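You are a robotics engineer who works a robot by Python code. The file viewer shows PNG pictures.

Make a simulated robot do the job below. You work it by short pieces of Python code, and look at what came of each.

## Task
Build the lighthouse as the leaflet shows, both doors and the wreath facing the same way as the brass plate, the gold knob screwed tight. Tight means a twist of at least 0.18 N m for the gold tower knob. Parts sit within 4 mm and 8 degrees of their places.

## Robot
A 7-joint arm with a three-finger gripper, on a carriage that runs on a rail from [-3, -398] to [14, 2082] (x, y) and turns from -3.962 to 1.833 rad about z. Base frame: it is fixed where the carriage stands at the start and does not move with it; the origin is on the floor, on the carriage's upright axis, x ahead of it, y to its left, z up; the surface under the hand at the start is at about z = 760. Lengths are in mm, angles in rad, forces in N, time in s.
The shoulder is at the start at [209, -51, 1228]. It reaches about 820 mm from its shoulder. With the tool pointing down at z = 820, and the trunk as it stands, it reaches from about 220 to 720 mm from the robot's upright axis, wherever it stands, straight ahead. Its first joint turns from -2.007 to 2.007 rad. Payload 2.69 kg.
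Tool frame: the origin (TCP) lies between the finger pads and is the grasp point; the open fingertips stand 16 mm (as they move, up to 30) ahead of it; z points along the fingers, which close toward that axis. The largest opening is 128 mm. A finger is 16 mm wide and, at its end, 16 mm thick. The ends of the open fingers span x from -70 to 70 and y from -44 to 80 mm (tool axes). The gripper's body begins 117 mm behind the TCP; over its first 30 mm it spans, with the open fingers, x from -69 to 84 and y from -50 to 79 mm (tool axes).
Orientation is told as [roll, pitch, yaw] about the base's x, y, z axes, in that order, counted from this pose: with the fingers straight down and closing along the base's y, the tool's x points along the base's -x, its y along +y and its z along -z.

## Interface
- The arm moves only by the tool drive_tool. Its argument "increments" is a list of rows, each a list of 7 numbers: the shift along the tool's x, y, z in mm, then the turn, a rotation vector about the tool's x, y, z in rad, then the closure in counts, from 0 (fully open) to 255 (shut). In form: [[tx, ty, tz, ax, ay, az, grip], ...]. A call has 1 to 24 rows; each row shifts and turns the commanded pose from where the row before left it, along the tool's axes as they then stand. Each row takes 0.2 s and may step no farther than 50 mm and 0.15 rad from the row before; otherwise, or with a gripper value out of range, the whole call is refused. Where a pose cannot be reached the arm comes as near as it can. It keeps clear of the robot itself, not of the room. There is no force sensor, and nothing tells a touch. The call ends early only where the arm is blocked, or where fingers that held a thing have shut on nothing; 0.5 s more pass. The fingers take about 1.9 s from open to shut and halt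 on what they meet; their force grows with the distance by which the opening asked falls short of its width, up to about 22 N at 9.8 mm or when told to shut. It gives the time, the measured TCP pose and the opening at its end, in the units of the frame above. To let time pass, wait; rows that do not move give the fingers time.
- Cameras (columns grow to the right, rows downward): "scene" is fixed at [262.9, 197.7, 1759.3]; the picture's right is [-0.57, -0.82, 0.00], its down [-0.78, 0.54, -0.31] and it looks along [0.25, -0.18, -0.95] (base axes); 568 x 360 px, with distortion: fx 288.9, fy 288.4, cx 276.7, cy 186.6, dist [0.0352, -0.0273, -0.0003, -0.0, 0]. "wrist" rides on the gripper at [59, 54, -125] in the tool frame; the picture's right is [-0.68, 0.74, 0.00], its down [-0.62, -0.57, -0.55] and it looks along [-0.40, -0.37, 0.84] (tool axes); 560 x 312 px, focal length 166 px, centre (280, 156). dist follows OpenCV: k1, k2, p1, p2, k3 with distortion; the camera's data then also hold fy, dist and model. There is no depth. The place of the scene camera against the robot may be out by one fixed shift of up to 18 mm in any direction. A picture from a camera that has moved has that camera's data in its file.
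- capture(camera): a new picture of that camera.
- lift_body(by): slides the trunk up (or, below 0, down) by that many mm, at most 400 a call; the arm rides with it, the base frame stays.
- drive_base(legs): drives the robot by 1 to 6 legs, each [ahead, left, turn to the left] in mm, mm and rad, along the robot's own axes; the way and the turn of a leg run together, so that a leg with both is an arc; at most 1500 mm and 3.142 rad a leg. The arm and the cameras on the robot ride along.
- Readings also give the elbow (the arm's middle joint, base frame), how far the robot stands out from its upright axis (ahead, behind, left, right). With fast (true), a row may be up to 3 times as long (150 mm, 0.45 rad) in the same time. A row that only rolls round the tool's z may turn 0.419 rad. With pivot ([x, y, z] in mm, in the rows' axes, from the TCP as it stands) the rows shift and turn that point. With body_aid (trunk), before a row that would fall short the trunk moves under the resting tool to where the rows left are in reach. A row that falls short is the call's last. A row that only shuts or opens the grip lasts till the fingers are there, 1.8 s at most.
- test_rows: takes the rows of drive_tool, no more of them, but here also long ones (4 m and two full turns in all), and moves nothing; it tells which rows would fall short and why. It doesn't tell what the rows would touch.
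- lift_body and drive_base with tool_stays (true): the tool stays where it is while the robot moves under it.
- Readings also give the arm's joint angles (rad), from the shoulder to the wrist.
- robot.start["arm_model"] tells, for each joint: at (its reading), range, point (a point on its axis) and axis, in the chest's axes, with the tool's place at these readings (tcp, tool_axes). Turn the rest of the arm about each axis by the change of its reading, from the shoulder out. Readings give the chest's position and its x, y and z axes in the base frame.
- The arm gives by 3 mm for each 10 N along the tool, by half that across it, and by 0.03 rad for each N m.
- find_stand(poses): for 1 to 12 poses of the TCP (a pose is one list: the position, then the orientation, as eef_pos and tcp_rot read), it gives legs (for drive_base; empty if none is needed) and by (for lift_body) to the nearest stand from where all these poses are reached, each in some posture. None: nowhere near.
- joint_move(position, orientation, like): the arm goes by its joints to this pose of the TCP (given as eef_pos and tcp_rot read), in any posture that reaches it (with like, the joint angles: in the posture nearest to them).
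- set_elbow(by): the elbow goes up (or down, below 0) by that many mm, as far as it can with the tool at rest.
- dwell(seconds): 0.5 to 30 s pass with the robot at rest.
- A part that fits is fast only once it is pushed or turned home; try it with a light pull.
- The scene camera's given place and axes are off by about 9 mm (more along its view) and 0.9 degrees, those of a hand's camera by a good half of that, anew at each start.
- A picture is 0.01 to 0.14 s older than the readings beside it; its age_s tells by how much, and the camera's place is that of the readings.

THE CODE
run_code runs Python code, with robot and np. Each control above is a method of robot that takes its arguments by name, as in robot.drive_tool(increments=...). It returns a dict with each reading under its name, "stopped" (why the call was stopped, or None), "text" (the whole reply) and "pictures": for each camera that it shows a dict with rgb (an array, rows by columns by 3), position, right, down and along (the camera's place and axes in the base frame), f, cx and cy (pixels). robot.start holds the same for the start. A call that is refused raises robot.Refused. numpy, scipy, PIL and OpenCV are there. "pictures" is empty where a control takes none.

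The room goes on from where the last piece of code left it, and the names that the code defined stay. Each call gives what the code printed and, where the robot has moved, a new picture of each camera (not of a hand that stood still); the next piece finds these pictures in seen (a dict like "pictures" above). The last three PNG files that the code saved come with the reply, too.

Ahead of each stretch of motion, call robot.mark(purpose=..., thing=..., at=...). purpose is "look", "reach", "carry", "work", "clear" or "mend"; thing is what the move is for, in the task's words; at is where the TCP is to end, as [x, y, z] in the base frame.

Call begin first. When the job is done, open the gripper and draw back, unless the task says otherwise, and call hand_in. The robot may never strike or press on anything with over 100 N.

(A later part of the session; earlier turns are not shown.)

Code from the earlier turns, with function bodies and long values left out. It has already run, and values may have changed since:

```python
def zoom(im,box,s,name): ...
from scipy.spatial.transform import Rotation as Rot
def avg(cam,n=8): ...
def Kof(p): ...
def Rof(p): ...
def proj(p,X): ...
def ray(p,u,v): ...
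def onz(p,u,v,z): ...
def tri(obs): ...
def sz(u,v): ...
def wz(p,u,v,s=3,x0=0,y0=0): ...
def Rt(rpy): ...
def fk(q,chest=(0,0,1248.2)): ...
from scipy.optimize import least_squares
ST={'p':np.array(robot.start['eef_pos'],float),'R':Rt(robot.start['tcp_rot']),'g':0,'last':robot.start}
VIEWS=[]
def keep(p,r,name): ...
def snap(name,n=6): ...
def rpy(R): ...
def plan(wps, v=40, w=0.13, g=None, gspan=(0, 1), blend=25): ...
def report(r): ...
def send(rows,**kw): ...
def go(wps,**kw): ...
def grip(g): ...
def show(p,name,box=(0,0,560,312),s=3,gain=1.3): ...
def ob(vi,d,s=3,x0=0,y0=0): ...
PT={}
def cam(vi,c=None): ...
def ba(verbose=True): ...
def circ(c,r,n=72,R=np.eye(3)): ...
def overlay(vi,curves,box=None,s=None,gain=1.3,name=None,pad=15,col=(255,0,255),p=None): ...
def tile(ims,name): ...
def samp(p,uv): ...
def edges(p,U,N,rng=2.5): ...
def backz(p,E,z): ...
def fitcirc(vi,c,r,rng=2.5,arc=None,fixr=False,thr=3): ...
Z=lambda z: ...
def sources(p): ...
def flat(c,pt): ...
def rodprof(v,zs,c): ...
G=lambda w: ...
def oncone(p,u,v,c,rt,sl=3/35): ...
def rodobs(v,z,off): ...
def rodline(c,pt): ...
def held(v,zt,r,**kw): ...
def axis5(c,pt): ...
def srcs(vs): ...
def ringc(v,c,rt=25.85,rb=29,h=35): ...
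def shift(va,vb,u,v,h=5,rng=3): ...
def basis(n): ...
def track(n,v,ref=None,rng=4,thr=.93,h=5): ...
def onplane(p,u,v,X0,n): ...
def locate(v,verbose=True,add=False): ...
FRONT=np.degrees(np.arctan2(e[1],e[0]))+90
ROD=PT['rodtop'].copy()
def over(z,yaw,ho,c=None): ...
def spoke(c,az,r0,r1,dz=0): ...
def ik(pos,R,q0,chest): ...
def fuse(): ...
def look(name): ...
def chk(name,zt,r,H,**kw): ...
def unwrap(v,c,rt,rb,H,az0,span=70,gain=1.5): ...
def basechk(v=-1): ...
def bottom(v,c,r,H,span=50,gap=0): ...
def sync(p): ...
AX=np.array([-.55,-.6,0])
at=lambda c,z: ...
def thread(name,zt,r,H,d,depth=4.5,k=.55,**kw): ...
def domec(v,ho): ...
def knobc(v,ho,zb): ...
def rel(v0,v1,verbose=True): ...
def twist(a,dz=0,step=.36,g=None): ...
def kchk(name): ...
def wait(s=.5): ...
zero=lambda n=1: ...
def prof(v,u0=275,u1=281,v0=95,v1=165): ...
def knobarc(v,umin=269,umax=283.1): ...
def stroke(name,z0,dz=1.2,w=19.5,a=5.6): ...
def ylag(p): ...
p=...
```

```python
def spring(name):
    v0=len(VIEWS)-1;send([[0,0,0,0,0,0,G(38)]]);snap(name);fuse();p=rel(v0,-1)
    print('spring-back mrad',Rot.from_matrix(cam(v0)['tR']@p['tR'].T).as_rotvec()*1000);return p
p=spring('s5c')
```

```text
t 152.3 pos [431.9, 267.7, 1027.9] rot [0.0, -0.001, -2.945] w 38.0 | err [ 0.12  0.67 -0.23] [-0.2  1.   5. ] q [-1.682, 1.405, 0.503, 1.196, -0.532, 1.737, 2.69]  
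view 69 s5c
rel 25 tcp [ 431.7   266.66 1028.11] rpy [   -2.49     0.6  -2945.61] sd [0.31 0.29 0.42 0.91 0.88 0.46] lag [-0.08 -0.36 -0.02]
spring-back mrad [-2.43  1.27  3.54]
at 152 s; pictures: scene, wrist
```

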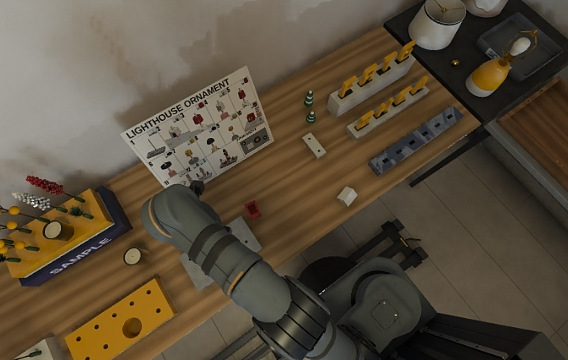

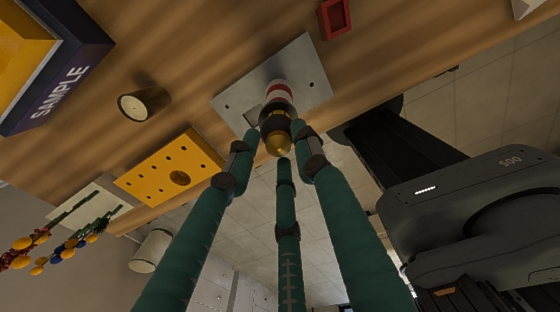

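```python
def stroke(name,z0,dz=.9,w=19.5,a=5.6):
    send(twist(-5.6,float(ST['p'][2]-z0),.41,G(38))+[[0,0,0,0,0,0,G(38)],[0,0,0,0,0,0,G(w)]])
    snap(name+'a');fuse();rel(60,-1);print('arc',knobarc(len(VIEWS)-1))
    send(twist(a,dz,.33)+zero(4));snap(name+'b');fuse();p=rel(61,-1);print('arc',knobarc(len(VIEWS)-1),'yaw lag',ylag(p));basechk();return p
p=stroke('s6',1027.7);p=spring('s6c')
tile([overlay(v,[],gain=1.8,box=(252,76,304,164),s=8) for v in (61,66,68,-2)],'a.png')
```

```text
t 156.4 pos [432.9, 266.1, 1027.3] rot [0.002, 0.001, 2.651] w 25.6 | err [ 1.12 -0.93 -0.4 ] [-2.2  0.1  1. ] q [-1.162, 0.784, 0.23, 1.627, -0.449, 1.527, -2.719]  
view 70 s6a
rel 39 tcp [ 431.7   266.69 1027.32] rpy [   0.35   -1.42 2650.9 ] sd [0.39 0.22 0.35 0.63 1.43 0.52] lag [-0.08 -0.34 -0.38]
arc [-0.27, -0.62]
t 161.1 pos [431.2, 265.6, 1026.3] rot [-0.003, -0.002, -2.948] w 25.6 | err [-0.58 -1.43 -0.5 ] [2.6 2.5 2. ] q [-1.667, 1.391, 0.494, 1.216, -0.524, 1.721, 2.697]  
view 71 s6b
rel 26 tcp [ 431.66  266.58 1026.39] rpy [   -4.37    -0.99 -2947.51] sd [0.28 0.28 0.36 0.85 0.87 0.39] lag [-0.12 -0.45 -0.41]
arc [-0.1, 0.03] yaw lag 2.4903592815233573
base [array([-0.02, -0.49]), array([ 0.37, -0.31])]
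t 161.9 pos [431.3, 265.6, 1026.3] rot [-0.003, -0.002, -2.948] w 38.0 | err [-0.48 -1.43 -0.5 ] [2.6 2.5 2. ] q [-1.667, 1.391, 0.494, 1.216, -0.524, 1.721, 2.697]  
view 72 s6c
rel 28 tcp [ 431.56  266.69 1026.46] rpy [   -4.      -0.39 -2947.49] sd [0.24 0.24 0.15 0.52 0.82 0.27] lag [-0.22 -0.34 -0.34]
spring-back mrad [ 0.25  0.66 -0.01]
view 61 box (252, 76, 304, 164) s 8 size (416, 704)
view 66 box (252, 76, 304, 164) s 8 size (416, 704)
view 68 box (252, 76, 304, 164) s 8 size (416, 704)
view -2 box (252, 76, 304, 164) s 8 size (416, 704)
at 162 s; pictures: scene, wrist, a.png
```

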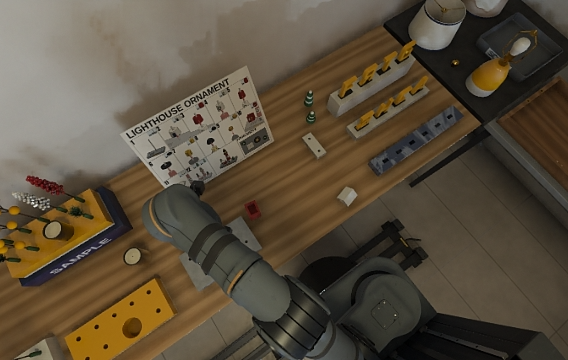

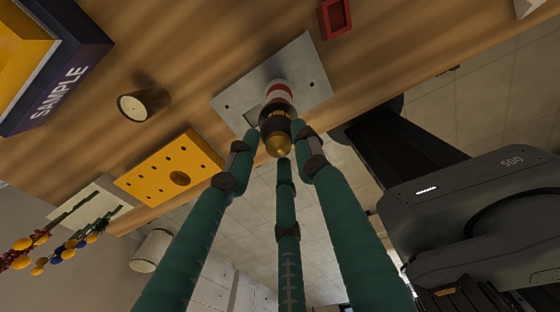

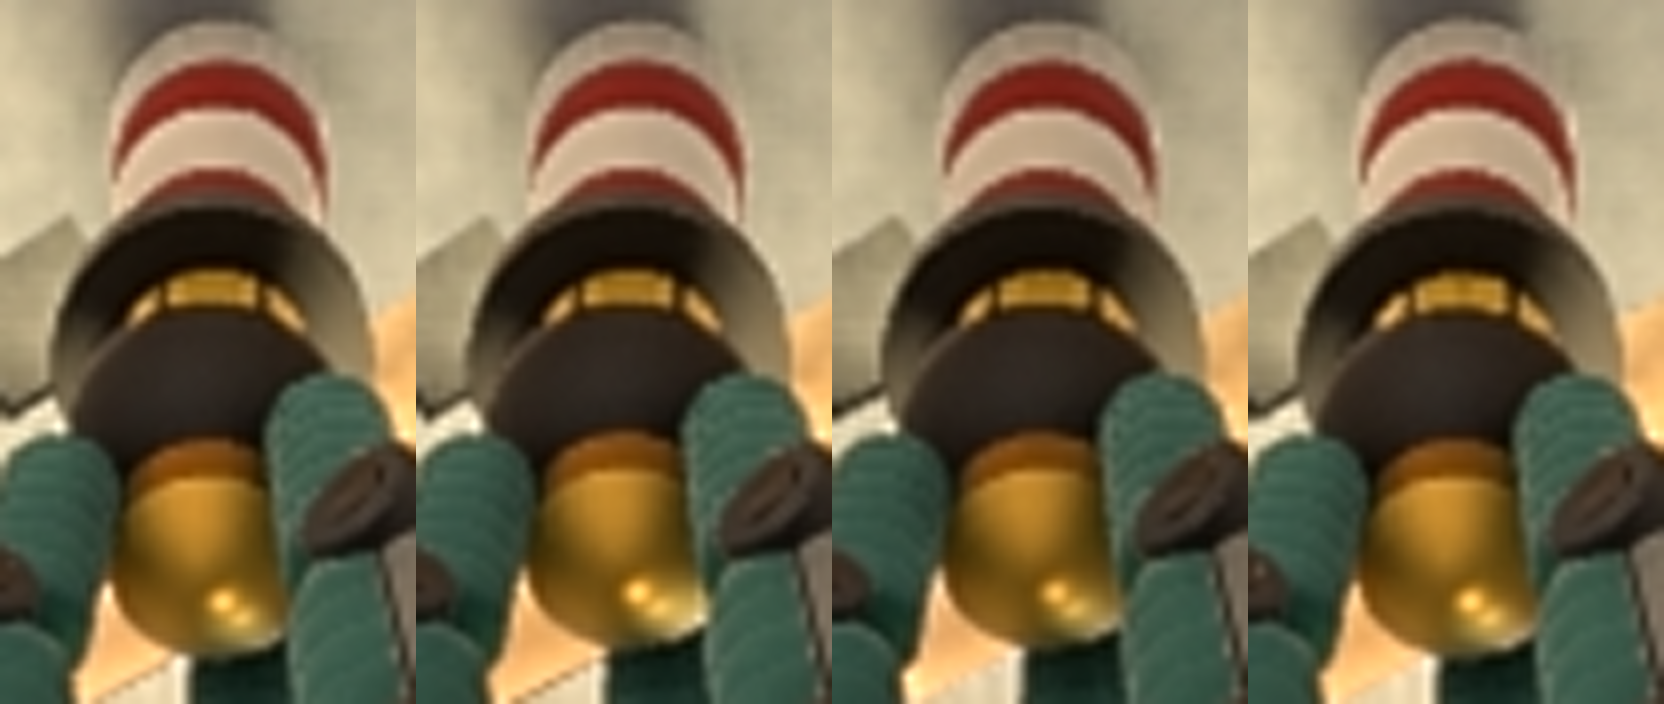

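```python
send(twist(-4.5,float(ST['p'][2]-1027.3),.41,G(38))+[[0,0,0,0,0,0,G(38)],[0,0,0,0,0,0,255]]);zb=31.8
p=kchk('t0');print(knobarc(len(VIEWS)-1))
send([[0,0,0,0,0,a,255] for a in (.06,.12,.14,.14,.12,.09,.06,.04,.02,.01,.01)]);p=kchk('t1');print(knobarc(len(VIEWS)-1))
wait(.5);p=kchk('t2')
tile([overlay(v,[spoke(at(ROD,822.5),FRONT,26,29,36),spoke(at(ROD,894.5),FRONT,20,23,36)],gain=1.3,box=(240,66,316,164),s=8) for v in (58,-1)],'a.png')
```

```text
t 165.8 pos [431.6, 265.4, 1027.6] rot [0.001, 0.001, 1.556] w 25.7 | err [-0.18 -1.63  0.3 ] [-1.  1.  6.] q [-1.299, 0.96, 0.288, 1.545, -0.461, 1.562, -1.677]  
view 73 t0
loc 73 18 rms px 0.12 tcp [ 431.51  266.92 1027.32] rpy [   0.45   -0.23 1557.76] sd [0.3  0.3  0.29 0.86 1.01 0.7 ]
knob [ 0.31 -0.19 -8.74] lag [-0.27 -0.1   0.02] [0.2 0.5 7.8]
base [array([-0.24,  0.02])]
[-0.24, -0.4]
t 168.2 pos [431.6, 265.4, 1027.3] rot [-0.001, 0.0, 0.751] w 25.7 | err [-0.18 -1.63  0.  ] [-0.7 -0.7 11. ] q [-1.354, 1.03, 0.314, 1.506, -0.466, 1.576, -0.892]  
view 74 t1
loc 74 28 rms px 0.18 tcp [ 431.08  267.23 1026.78] rpy [  0.82  -0.64 756.04] sd [0.21 0.22 0.2  0.44 0.79 0.39]
knob [ 0.04 -0.31 -9.28] lag [-0.7   0.2  -0.52] [ 1.   0.1 16. ]
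base [array([-0.15, -0.03]), array([-0.26, -0.22])]
[-0.14, -0.54]
t 168.7 pos [431.6, 265.4, 1027.3] rot [0.002, 0.0, 0.746] w 25.6 | err [-0.18 -1.63  0.  ] [1.5 1.4 6. ] q [-1.354, 1.031, 0.312, 1.508, -0.464, 1.576, -0.888]  
view 75 t2
loc 75 27 rms px 0.12 tcp [ 431.25  267.07 1026.88] rpy [  1.62  -1.52 747.28] sd [0.22 0.22 0.2  0.43 0.79 0.39]
knob [ 0.21 -0.43 -9.18] lag [-0.53  0.04 -0.42] [ 2.2 -0.   7.3]
base [array([-0.14, -0.15]), array([-0.29, -0.12])]
view 58 box (240, 66, 316, 164) s 8 size (608, 784)
view -1 box (240, 66, 316, 164) s 8 size (608, 784)
at 169 s; pictures: scene, wrist, a.png
```

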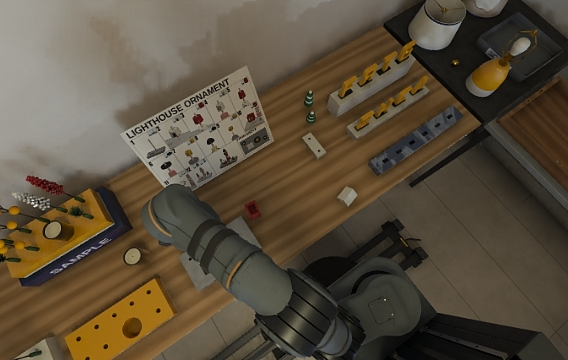

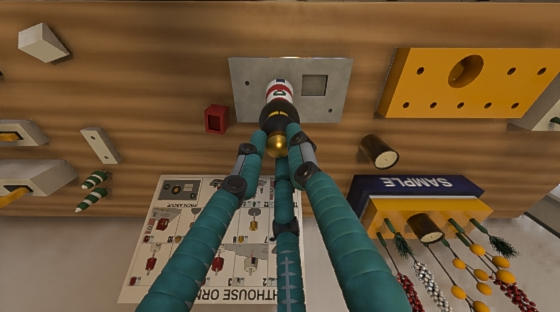

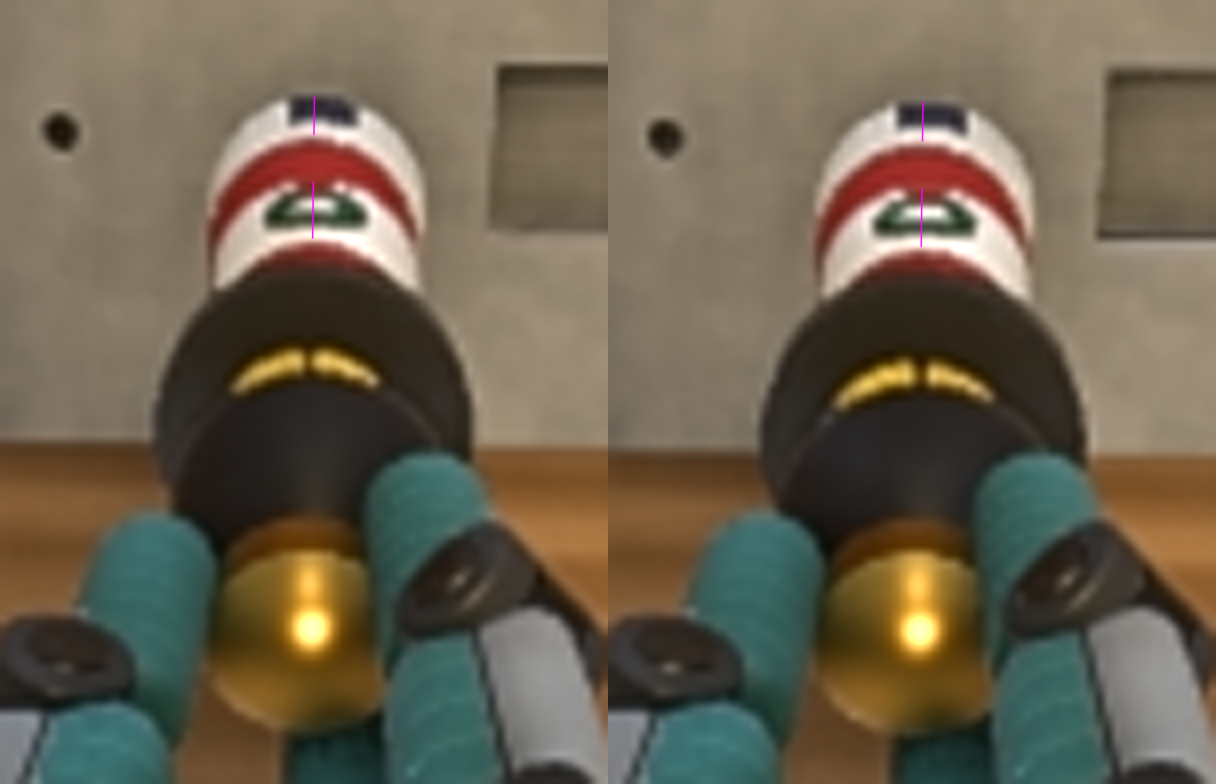

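```python
robot.mark(purpose='clear',thing='gold knob',at=[431,267,1070])
grip(G(45));snap('t3');p=locate(-1);sync(p)
def fitwire(model,x0,views,rng=2.,its=3,prior=None):
    x=np.array(x0,float)
    for it in range(its):
        D=[]
        for v in views:
            p=cam(v);S=model(x,p)
            for i,(a,b) in enumerate(S):
                ua,ub=proj(p,[a,b]);L=np.linalg.norm(ub-ua)
                if L<6: continue
                t=np.arange(2,L-1.9,1.)/L;U=ua+t[:,None]*(ub-ua);n=np.array([ub[1]-ua[1],ua[0]-ub[0]])/L
                E,g=edges(p,U,np.tile(n,(len(U),1)),rng if it==0 else 1.3)
                if (g>5).sum()>2: D.append((p,i,E[g>5]))
        def res(x):
            r=[]
            for p,i,E in D:
                ua,ub=proj(p,model(x,p)[i]);n=np.array([ub[1]-ua[1],ua[0]-ub[0]]);r.append((E-ua)@n/np.linalg.norm(n))
            if prior is not None: r.append((x-x0)*prior)
            return np.concatenate(r)
        s=least_squares(res,x,loss='cauchy',f_scale=.3);x=s.x
    print('fit',x,'med px %.2f'%np.median(np.abs(s.fun)),len(s.fun));return x
Rz=lambda d:Rot.from_euler('z',d,degrees=True).as_matrix()
def rect(c,az,L,W): return [np.array(c)+Rz(az)@[sx*L/2,sy*W/2,0] for sx,sy in ((-1,-1),(-1,1),(1,1),(1,-1))]
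loop=lambda P:[(P[i],P[(i+1)%len(P)]) for i in range(len(P))]
C=[tri([wz(cam(13),*a),wz(cam(11),*b),wz(cam(6),*c_)])[0] for a,b,c_ in zip([(1160,373),(1249,385),(1187,483),(1108,473)],[(494,405),(583,421),(582,501),(505,487)],[(858,186),(906,226),(858,290),(811,256)])];print(np.array(C))
e=C[2]-C[1]+C[3]-C[0];x0=[*np.mean(C,0),np.degrees(np.arctan2(e[1],e[0])),np.linalg.norm(e)/2,np.linalg.norm(C[1]-C[0]+C[2]-C[3])/2]
mrect=lambda x,p:loop(rect(x[:3],*x[3:6]))
COT=fitwire(mrect,x0,[5,6,7,11,13,18,24,31,61])
CIN=fitwire(lambda x,p:loop(rect([x[0],x[1],COT[2]],COT[3],x[2],x[3])),[COT[0],COT[1],COT[4]-13,COT[5]-13],[5,6,11,13,18,24,31])
Q=[onz(*wz(cam(11),*a),786.5) for a in ((947,276),(1060,282),(1037,369),(933,361))];print(np.array(Q))
POC=fitwire(lambda x,p:loop(rect([x[0],x[1],786.5],*x[2:5])),[*np.mean(Q,0)[:2],90,np.linalg.norm(Q[1]-Q[0]),np.linalg.norm(Q[2]-Q[1])],[7,10,18,24,25,31,32,37,43])
tile([overlay(v,mrect(COT,0)+loop(rect(at(COT,760.3),*COT[3:]))+loop(rect(at(CIN,COT[2]),COT[3],*CIN[2:])),s=7,gain=2,pad=6) for v in (5,13,11)],'a.png')
tile([overlay(v,loop(rect(at(POC,786.5),*POC[2:]))+loop(rect(at(POC,776.5),*POC[2:])),s=9,gain=1.5,pad=6) for v in (24,3,6)],'b.png')
show(VIEWS[5],'c.png',(365,120,465,205),10,2.2)
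```

```text
t 169.5 pos [431.7, 265.0, 1026.0] rot [0.002, 0.001, 0.741] w 44.7 | err [-0.08 -2.03 -1.3 ] [0.8 2.1 1. ] q [-1.354, 1.031, 0.314, 1.508, -0.464, 1.576, -0.885]  
view 76 t3
loc 76 29 rms px 0.12 tcp [ 431.03  266.51 1026.61] rpy [  2.36  -0.67 742.71] sd [0.22 0.22 0.2  0.45 0.8  0.39]
   lag [-0.62 -0.44 -0.62] [2.  1.  2.3]
[[460.44 111.67 811.23]
 [466.68 149.95 810.37]
 [513.94 140.4  812.78]
 [508.16 102.96 812.33]]
fit [487.08 125.59 812.57 -10.03  49.63  39.43] med px 0.20 839
fit [487.24 125.54  35.21  25.16] med px 0.20 471
[[395.58 314.67 786.5 ]
 [394.74 365.69 786.5 ]
 [436.14 367.14 786.5 ]
 [435.49 315.18 786.5 ]]
fit [416.14 339.52  89.6   51.82  41.9 ] med px 0.10 904
view 5 box (365, 119, 463, 203) s 7 size (686, 588)
view 13 box (348, 103, 423, 167) s 7 size (525, 448)
view 11 box (157, 113, 212, 173) s 7 size (385, 420)
view 24 box (300, 80, 354, 124) s 9 size (486, 396)
view 3 box (449, 166, 500, 210) s 9 size (459, 396)
view 6 box (364, 70, 412, 112) s 9 size (432, 378)
at 170 s; pictures: scene, wrist, a.png, b.png, c.png
```

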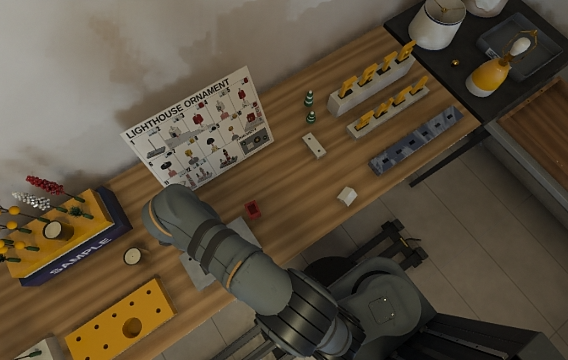

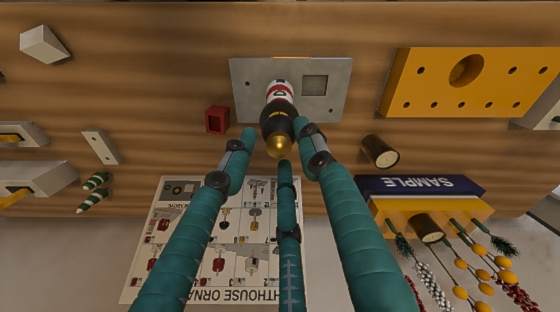

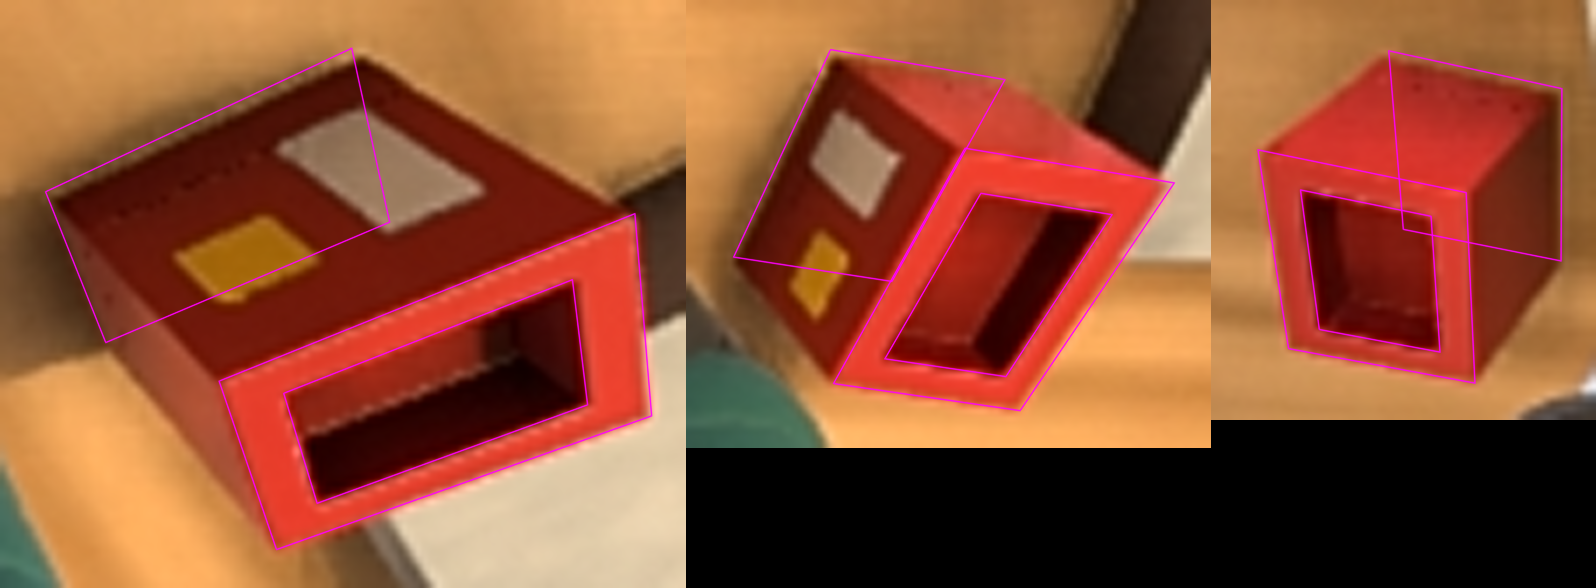

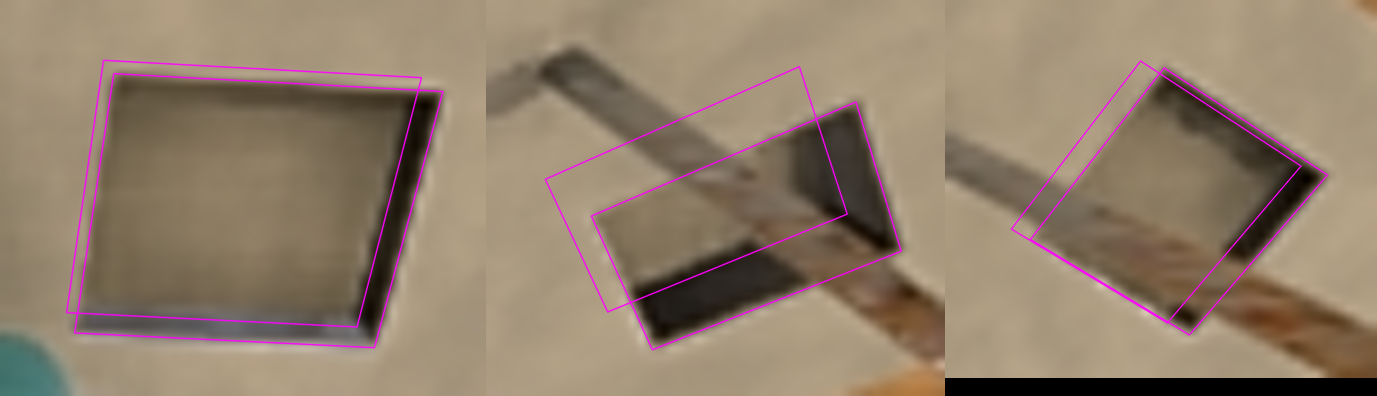

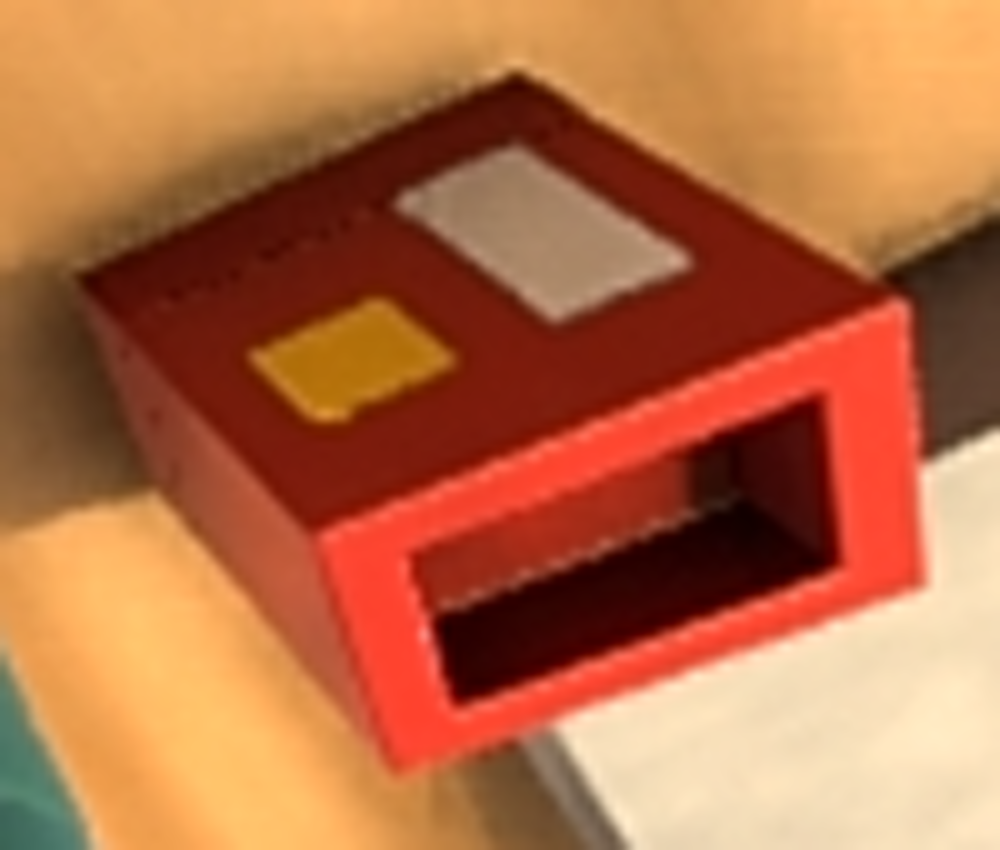

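```python
s=cam('s');c0=np.array([489.4,-368.3,1062.3])
a=overlay('s',[],box=(360,0,470,120),s=8,gain=2.2)
b=overlay('s',[circ(c0+Z(z),45) for z in (117,147,180)]+[c0+[72*np.cos(t),72*np.sin(t),-10] for t in np.radians([90,210,330])],box=(360,0,470,120),s=8,gain=2.2)
tile([a,b],'a.png')
tile([overlay(v,[],box=bx,s=s_,gain=1.6) for v,bx,s_ in ((34,(88,196,152,252),9),(33,(110,176,168,226),9),(46,(135,0,250,122),4))],'b.png')
```

```text
view s box (360, 0, 470, 120) s 8 size (880, 960)
view s box (360, 0, 470, 120) s 8 size (880, 960)
view 34 box (88, 196, 152, 252) s 9 size (576, 504)
view 33 box (110, 176, 168, 226) s 9 size (522, 450)
view 46 box (135, 0, 250, 122) s 4 size (460, 488)
at 170 s; pictures: a.png, b.png
```

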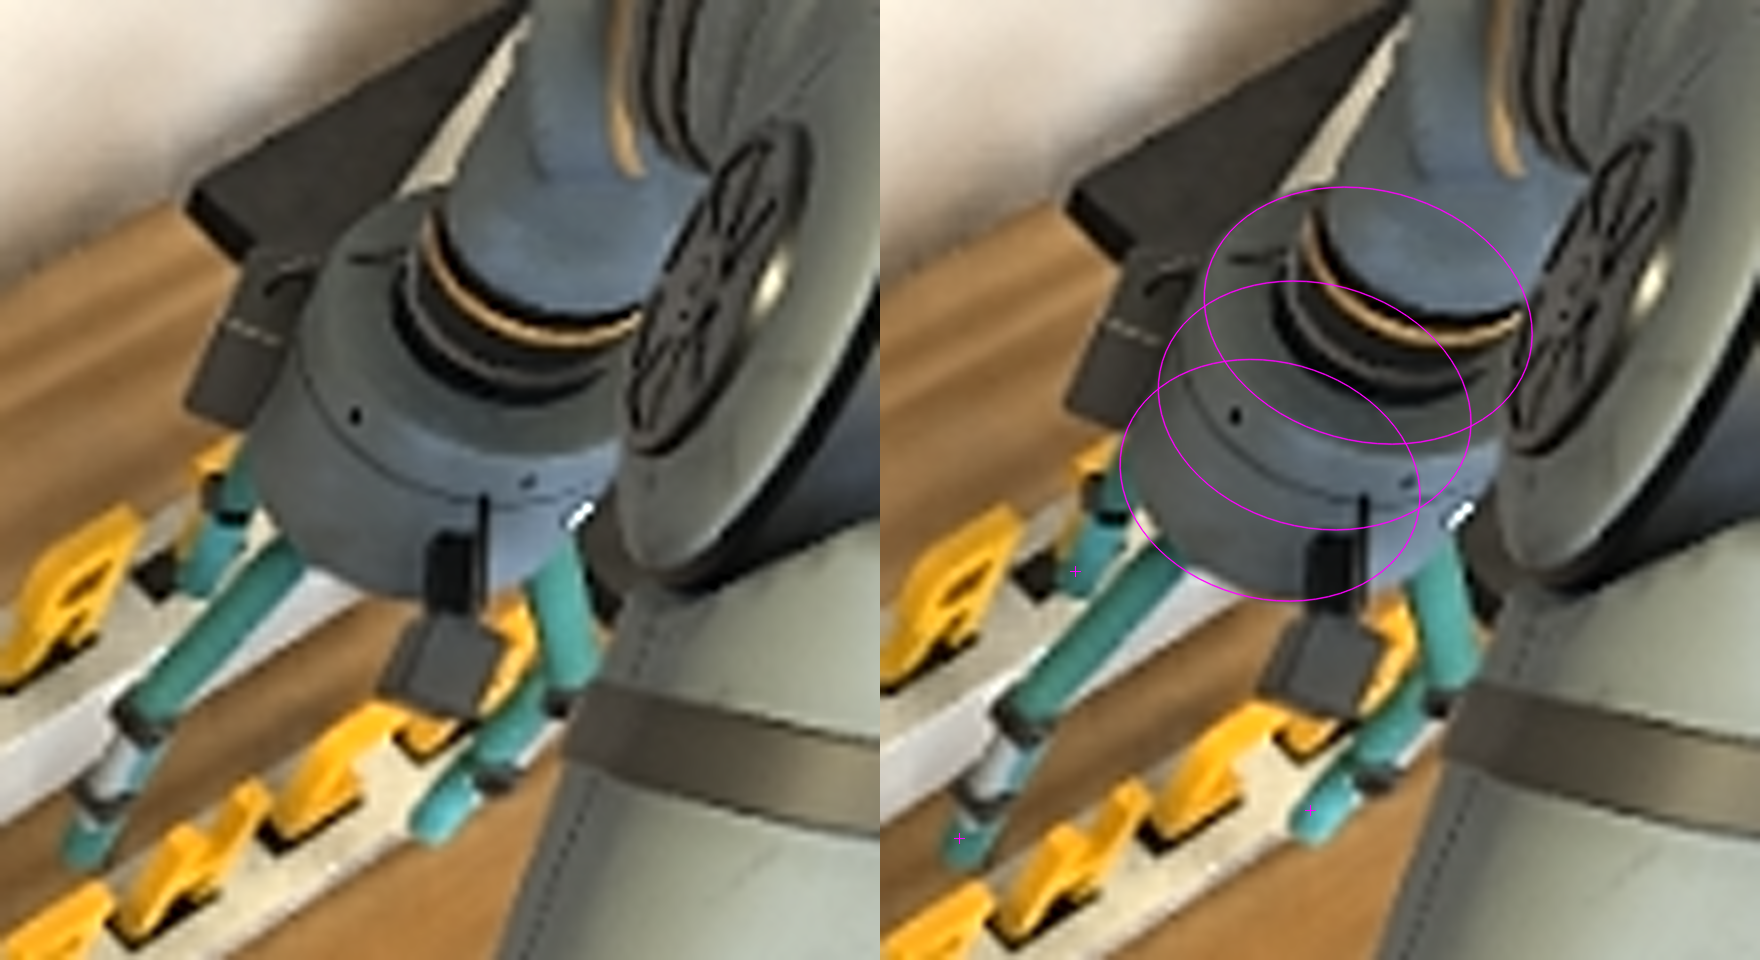

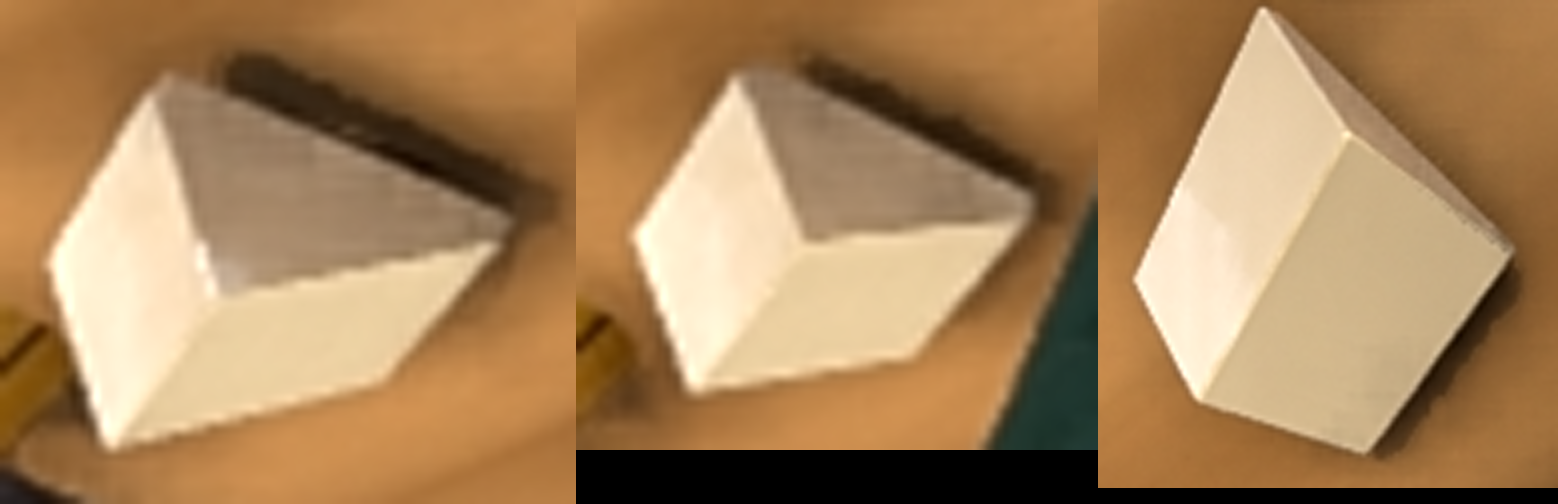

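```python
S1=avg('scene',6)
tile([overlay('s',[],box=(360,0,470,120),s=5,gain=2.2),overlay('s',[],box=(360,0,470,120),s=5,gain=2.2,p=S1)],'a.png')
def v46(u,v): return wz(cam(46),u-1098,v,4,135,0)
def v33(u,v): return wz(cam(33),u-576,v,9,110,176)
def v34(u,v): return wz(cam(34),u,v,9,88,196)
RP=[tri([v46(*a),v33(*b),v34(*c_)])[0] for a,b,c_ in zip([(1262,6),(1133,279),(1367,455),(1512,253),(1349,133),(1199,401)],[(737,73),(631,235),(912,358),(1022,221),(807,240),(692,396)],[(153,93),(47,262),(384,381),(502,241),(220,295),(108,453)])];print(np.array(RP))
def mroof(x,p=None):
    P=rect(x[:3],*x[3:6]);a=(P[0]+P[1])/2+Z(x[6]);b=(P[2]+P[3])/2+Z(x[6])
    return [(P[1],P[2]),(P[3],P[0]),(a,b),(P[0],a),(P[1],a),(P[2],b),(P[3],b)]
e=RP[4]-RP[5];ROOF=fitwire(mroof,[*np.mean(RP[:4],0),np.degrees(np.arctan2(e[1],e[0])),np.linalg.norm(e),np.linalg.norm(RP[0]-RP[3]),RP[4][2]-RP[0][2]],[33,34,39,40,45,46,7,58])
tile([overlay(v,mroof(ROOF)+loop(rect(at(ROOF,ROOF[2]-4),*ROOF[3:6]))+loop(rect(at(ROOF,760.3),ROOF[3],34,24)),s=s_,gain=1.6,pad=6) for v,s_ in ((34,9),(46,4),(40,4))],'b.png')
```

```text
view s box (360, 0, 470, 120) s 5 size (550, 600)
view s box (360, 0, 470, 120) s 5 size (550, 600)
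[[ 312.45 -158.82  772.89]
 [ 326.14 -212.15  773.99]
 [ 375.27 -199.76  773.32]
 [ 361.09 -146.65  773.4 ]
 [ 337.06 -152.68  793.65]
 [ 350.97 -205.39  795.18]]
fit [ 343.47 -178.91  774.56  104.43   55.36   50.41   19.83] med px 0.26 1559
view 34 box (86, 198, 150, 251) s 9 size (576, 477)
view 46 box (137, 0, 246, 119) s 4 size (436, 476)
view 40 box (320, 10, 430, 124) s 4 size (440, 456)
at 170 s; pictures: a.png, b.png
```

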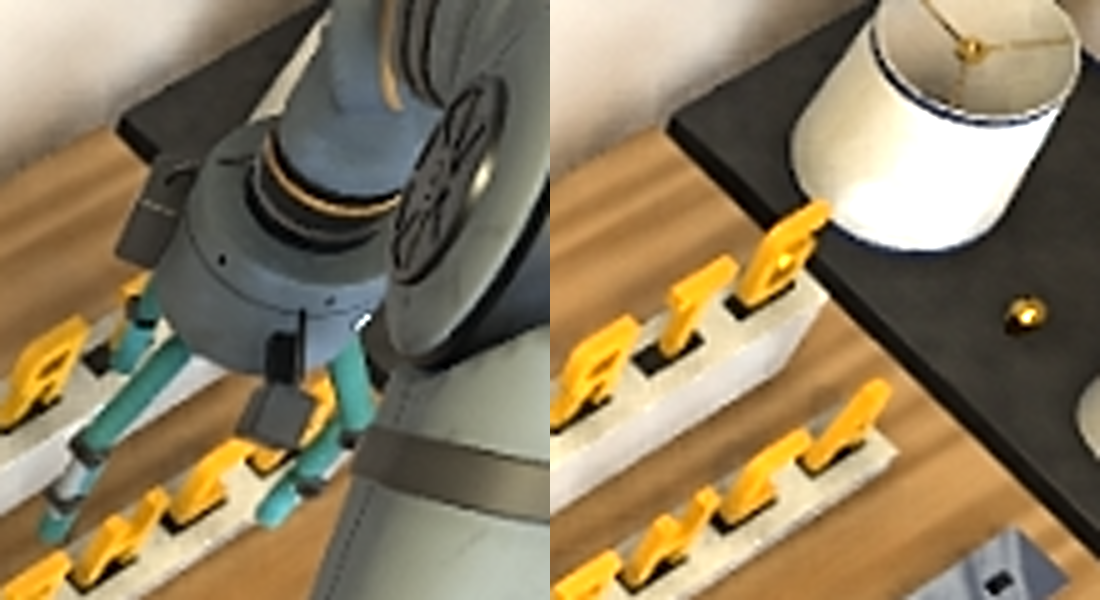

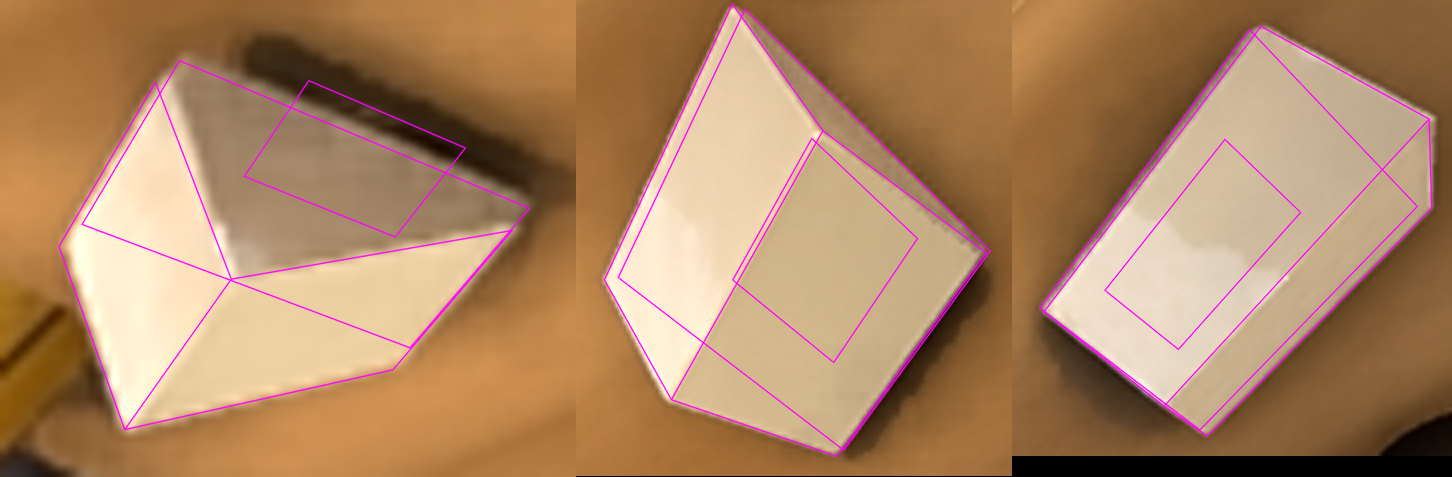

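```python
TILT=-0.07
dirv=lambda az:np.array([np.cos(np.radians(az)),np.sin(np.radians(az)),0])
def gs(wps,**kw):
    rows=plan(wps,**kw);return send(rows+[[0,0,0,0,0,0,rows[-1][6]]])
az1=COT[3]+180;OP=[TILT,0,np.radians(az1-90)];GP=at(COT,824)+2.5*dirv(az1)
robot.mark(purpose='reach',thing='red cottage',at=GP.round().tolist())
gs([((431.5,267,1075),.8),((470,165,1050),[TILT/2,0,1.15]),(GP+Z(100),OP),(GP+Z(36),OP)],v=40,blend=20,g=G(70),gspan=(.1,.6))
p=look('i1');x=fitwire(lambda x,p:loop(rect([x[0],x[1],COT[2]],x[2],*COT[4:])),[COT[0],COT[1],COT[3]],[-1])
overlay(-1,mrect(COT,0),gain=1.8,name='a.png',pad=35);
```

```text
t 172.3 pos [484.6, 124.4, 861.2] rot [-0.066, 0.002, 1.396] w 69.7 | err [-0.01 -1.62  1.2 ] [-1.3  4.3  0.3] q [-1.274, 1.335, 0.557, 1.871, -0.213, 0.754, -1.639]  
view 77 i1
loc 77 2 rms px 0.16 tcp [484.4  124.78 860.6 ] rpy [ -66.29    0.21 1397.39] sd [0.27 0.34 0.44 0.9  1.73 0.82]
   lag [-0.15 -1.08  0.54] [0.5 3.2 1.5]
fit [486.96 125.57 -10.31] med px 0.19 100
view -1 box (217, 71, 341, 189) s 5 size (620, 590)
at 172 s; pictures: scene, wrist, a.png
```

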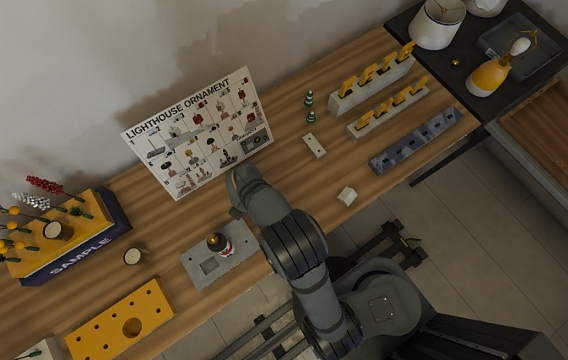

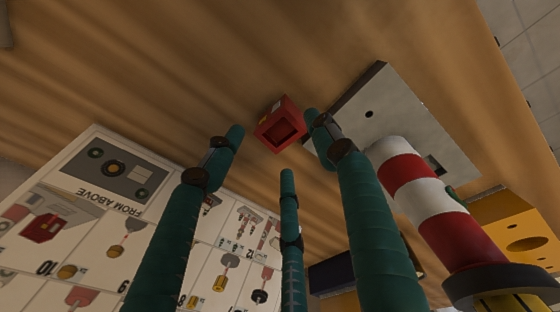

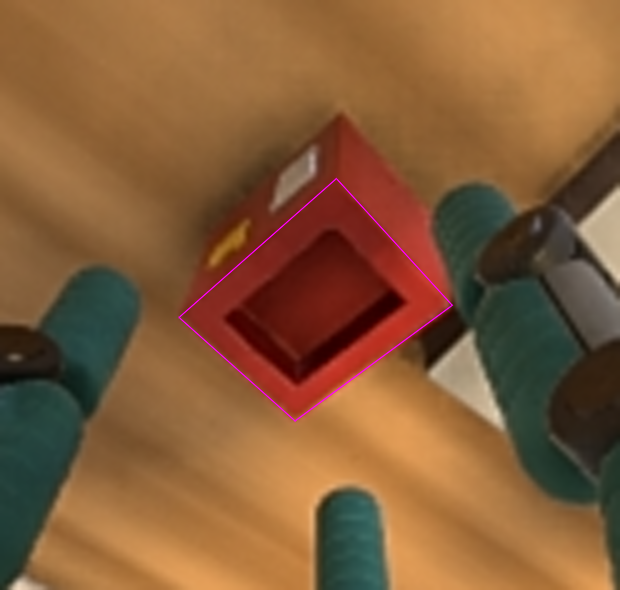

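```python
go([(GP-Rt(OP)@AX+[0,.4,0],OP)],v=22);grip(G(42));p=look('i2')
def mbox(x,p,L=COT[4],W=COT[5],Hh=52.2):
    R=Rot.from_euler('xyz',x[3:6],degrees=True).as_matrix();T=lambda P:[x[:3]+R@q for q in P]
    t=T(rect([0,0,0],0,L,W));i=T(rect([0,0,0],0,*CIN[2:]));b=T(rect([0,0,-Hh],0,L-1.2,W-1.2))
    return loop(t)+loop(i)+[(b[0],b[1]),(b[3],b[0]),(b[0],t[0]),(b[3],t[3])]
def cotfit(v,x0): return fitwire(mbox,x0,[v],rng=3,its=4,prior=np.array([.01,.01,.3,.1,.1,.01]))
xc=cotfit(-1,np.r_[COT[:3],0,0,COT[3]]);overlay(-1,mbox(xc,0),gain=2,name='a.png',pad=25);
```

```text
t 173.5 pos [484.8, 126.0, 823.7] rot [-0.066, 0.002, 1.396] w 69.7 | err [ 0.87  0.01 -0.26] [-1.3  4.3  0.3] q [-1.292, 1.349, 0.651, 1.887, -0.182, 0.623, -1.595]  
t 174.5 pos [484.8, 126.0, 823.9] rot [-0.068, 0.004, 1.395] w 47.5 | err [ 0.87  0.01 -0.06] [-3.6  2.7 -0.7] q [-1.292, 1.349, 0.651, 1.887, -0.182, 0.623, -1.595]  
view 78 i2
loc 78 1 rms px 0.06 tcp [484.06 126.22 823.59] rpy [ -67.39    3.07 1395.61] sd [0.24 0.37 0.43 1.75 1.77 1.72]
   lag [ 0.15  0.22 -0.3 ] [-2.3  2.7 -0.2]
fit [487.18 126.03 812.33  -0.27   0.3   -9.56] med px 0.10 260
view -1 box (219, 76, 334, 199) s 5 size (575, 615)
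at 175 s; pictures: scene, wrist, a.png
```

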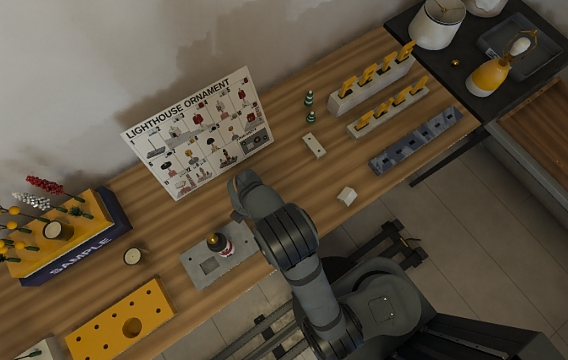

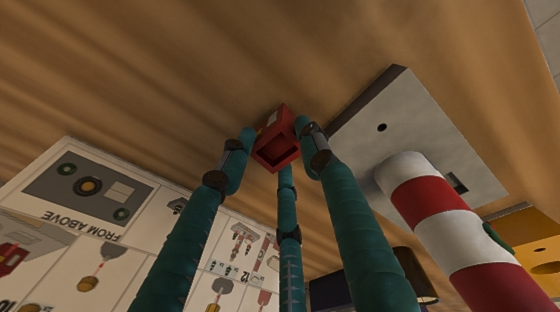

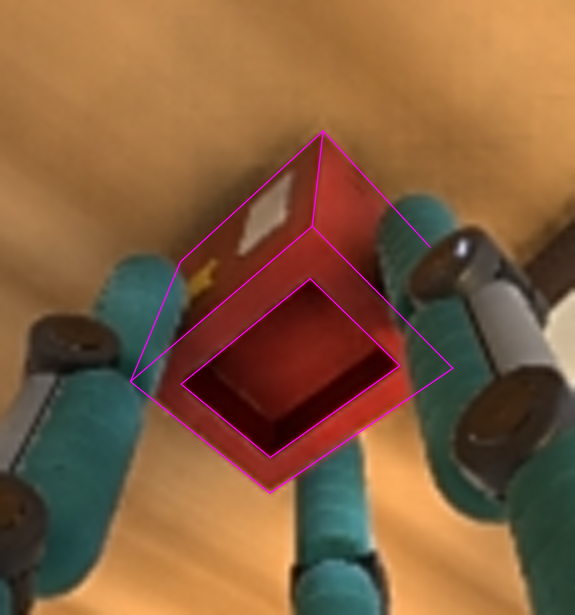

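```python
def handpts(w):
    P=[];a=np.radians(np.arange(0,360,10))
    for z in np.arange(-117,-200,-8): P+=[[51*np.cos(t),51*np.sin(t),z,0] for t in a]
    P+=[[r*np.cos(t),r*np.sin(t),-117,0] for t in a[::2] for r in (0,17,34)]
    P+=[[x,y,z,0] for x in (36,52,68,84) for y in (30,46,62,79) for z in (-103,-120,-135,-150)]
    P+=[[-73,y,z,0] for y in (-30,-10,10,30) for z in (-125,-145,-165,-185)]
    R=w/2+8
    for t in np.radians([90,210,330]):
        for z in np.arange(22,-118,-7):
            r=np.interp(-z,[-22,5,35,117],[R,R+3,R+10,35]);P.append([r*np.cos(t),r*np.sin(t),z,np.interp(-z,[0,15],[8,14])])
    return np.array(P)
TW=np.array([[z,np.interp(z,[786,930,931,946.5,947,972,973,984,995,996,1012,1019],[30,17.5,28,28,17,17,22,19,9,13,12,3])] for z in np.arange(786,1019.1,1.)])
OBST=[('tower',ROD[:2],TW)]
def clear(rows,w):
    p,R=ST['p'].copy(),ST['R'].copy();Hp=handpts(w);out={}
    for i,x in enumerate(rows):
        for f in (.33,.66,1):
            X=p+R@(f*np.array(x[:3]))+Hp[:,:3]@(R@Rot.from_rotvec(f*np.array(x[3:6])).as_matrix()).T;D={}
            for n,c,T in OBST:
                r=np.hypot(*(X[:,:2]-c).T);D[n]=(np.hypot(np.maximum(r[:,None]-T[:,1],0),X[:,2:3]-T[:,0]).min(1)-Hp[:,3]).min()
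            e=PT['lf2']-PT['lf1'];L=np.linalg.norm(e);e=e/L;q=X-PT['lf1'];nr=np.clip(q@e,0,L)[:,None]*e+np.clip(q[:,1],0,425)[:,None]*np.array([0,1,0]);D['leaflet']=(np.linalg.norm(q-nr,axis=1)-Hp[:,3]).min()
            for n,d in D.items():
                if n not in out or d<out[n][0]: out[n]=(round(float(d),1),i)
        p=p+R@np.array(x[:3]);R=R@Rot.from_rotvec(x[3:6]).as_matrix()
    return out
def inhand(p,x): return p['tR'].T@(x[:3]-p['tp']),p['tR'].T@Rot.from_euler('xyz',x[3:6],degrees=True).as_matrix()
def toolfor(ih,c,az): R=Rz(az)@ih[1].T;return np.array(c)-R@ih[0],R
ih=inhand(p,xc);AZ=POC[2]-180;ZC=776.3+52.2
Ph,Rh=toolfor(ih,at(POC,786.5+52.2+6),AZ);print(Ph,rpy(Rh))
rows=plan([(ST['p']+[8,-3,55],None),((590,185,885),[TILT,0,.75]),((592,320,885),[TILT,0,.25]),((500,385,885),Rh),(Ph+[0,8,24],Rh),(Ph,Rh)],v=36,blend=22)
print(len(rows),clear(rows,48),robot.test_rows(increments=rows)['text'])
```

```text
[415.78 342.7  855.94] [-0.07 -0.   -0.02]
19 {'tower': (12.8, 18), 'leaflet': (84.1, 9)} every row is in reach
at 175 s; pictures: scene, wrist
```

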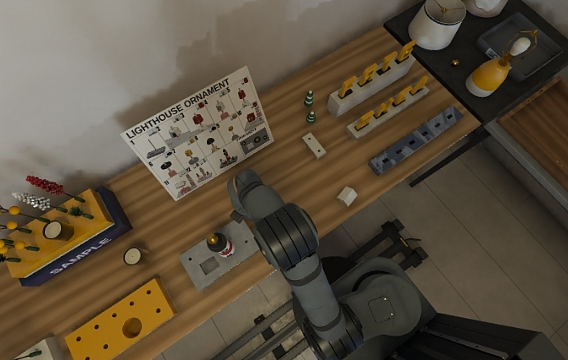

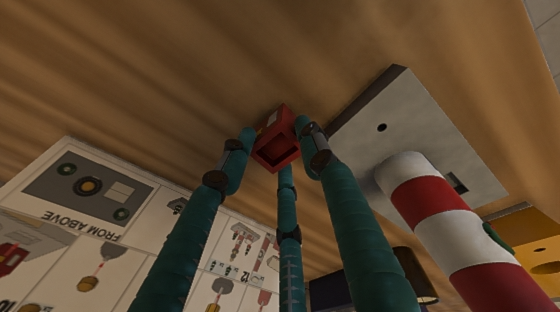

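```python
robot.mark(purpose='carry',thing='red cottage',at=[416,343,840])
rows=plan([(ST['p']+[8,-3,55],None),((585,190,885),[TILT,0,.75]),((587,320,885),[TILT,0,.25]),((500,385,885),Rh),(Ph+[0,10,26],Rh),(Ph+[0,1,3],Rh)],v=34,blend=22)
print(clear(rows,48));d=Rh.T@np.array([0,-1,-3.])
send(rows+[[*map(float,d),0,0,0,ST['g']]]+zero());p=look('i3')
def predict(p,ih): return np.r_[p['tp']+p['tR']@ih[0],Rot.from_matrix(p['tR']@ih[1]).as_euler('xyz',degrees=True)]
print(predict(p,ih));xc=cotfit(-1,predict(p,ih));basechk()
overlay(-1,mbox(xc,0)+loop(rect(at(POC,786.5),*POC[2:])),gain=1.6,name='a.png',pad=25);
```

```text
{'tower': (14.5, 18), 'leaflet': (88.4, 9)}
t 178.8 pos [414.2, 342.3, 855.2] rot [-0.073, -0.003, -0.015] w 47.5 | err [-1.58 -0.4  -0.74] [-0.4 -1.3  0.4] q [-1.682, 1.173, 0.754, 1.499, -0.374, 1.082, 0.281]  
view 79 i3
loc 79 0 rms px 0.00 tcp [414.45 342.8  855.04] rpy [-73.16  -1.88 -14.36] sd [0.5 0.5 0.5 1.8 1.8 1.8]
   lag [-1.09  0.1  -0.75] [-0.4 -0.3  0.7]
[414.81 339.62 843.8    0.01  -0.03 -90.34]
fit [413.82 340.68 845.61   0.05   1.27 -89.97] med px 0.10 280
base []
view -1 box (219, 73, 334, 198) s 5 size (575, 625)
at 179 s; pictures: scene, wrist, a.png
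```

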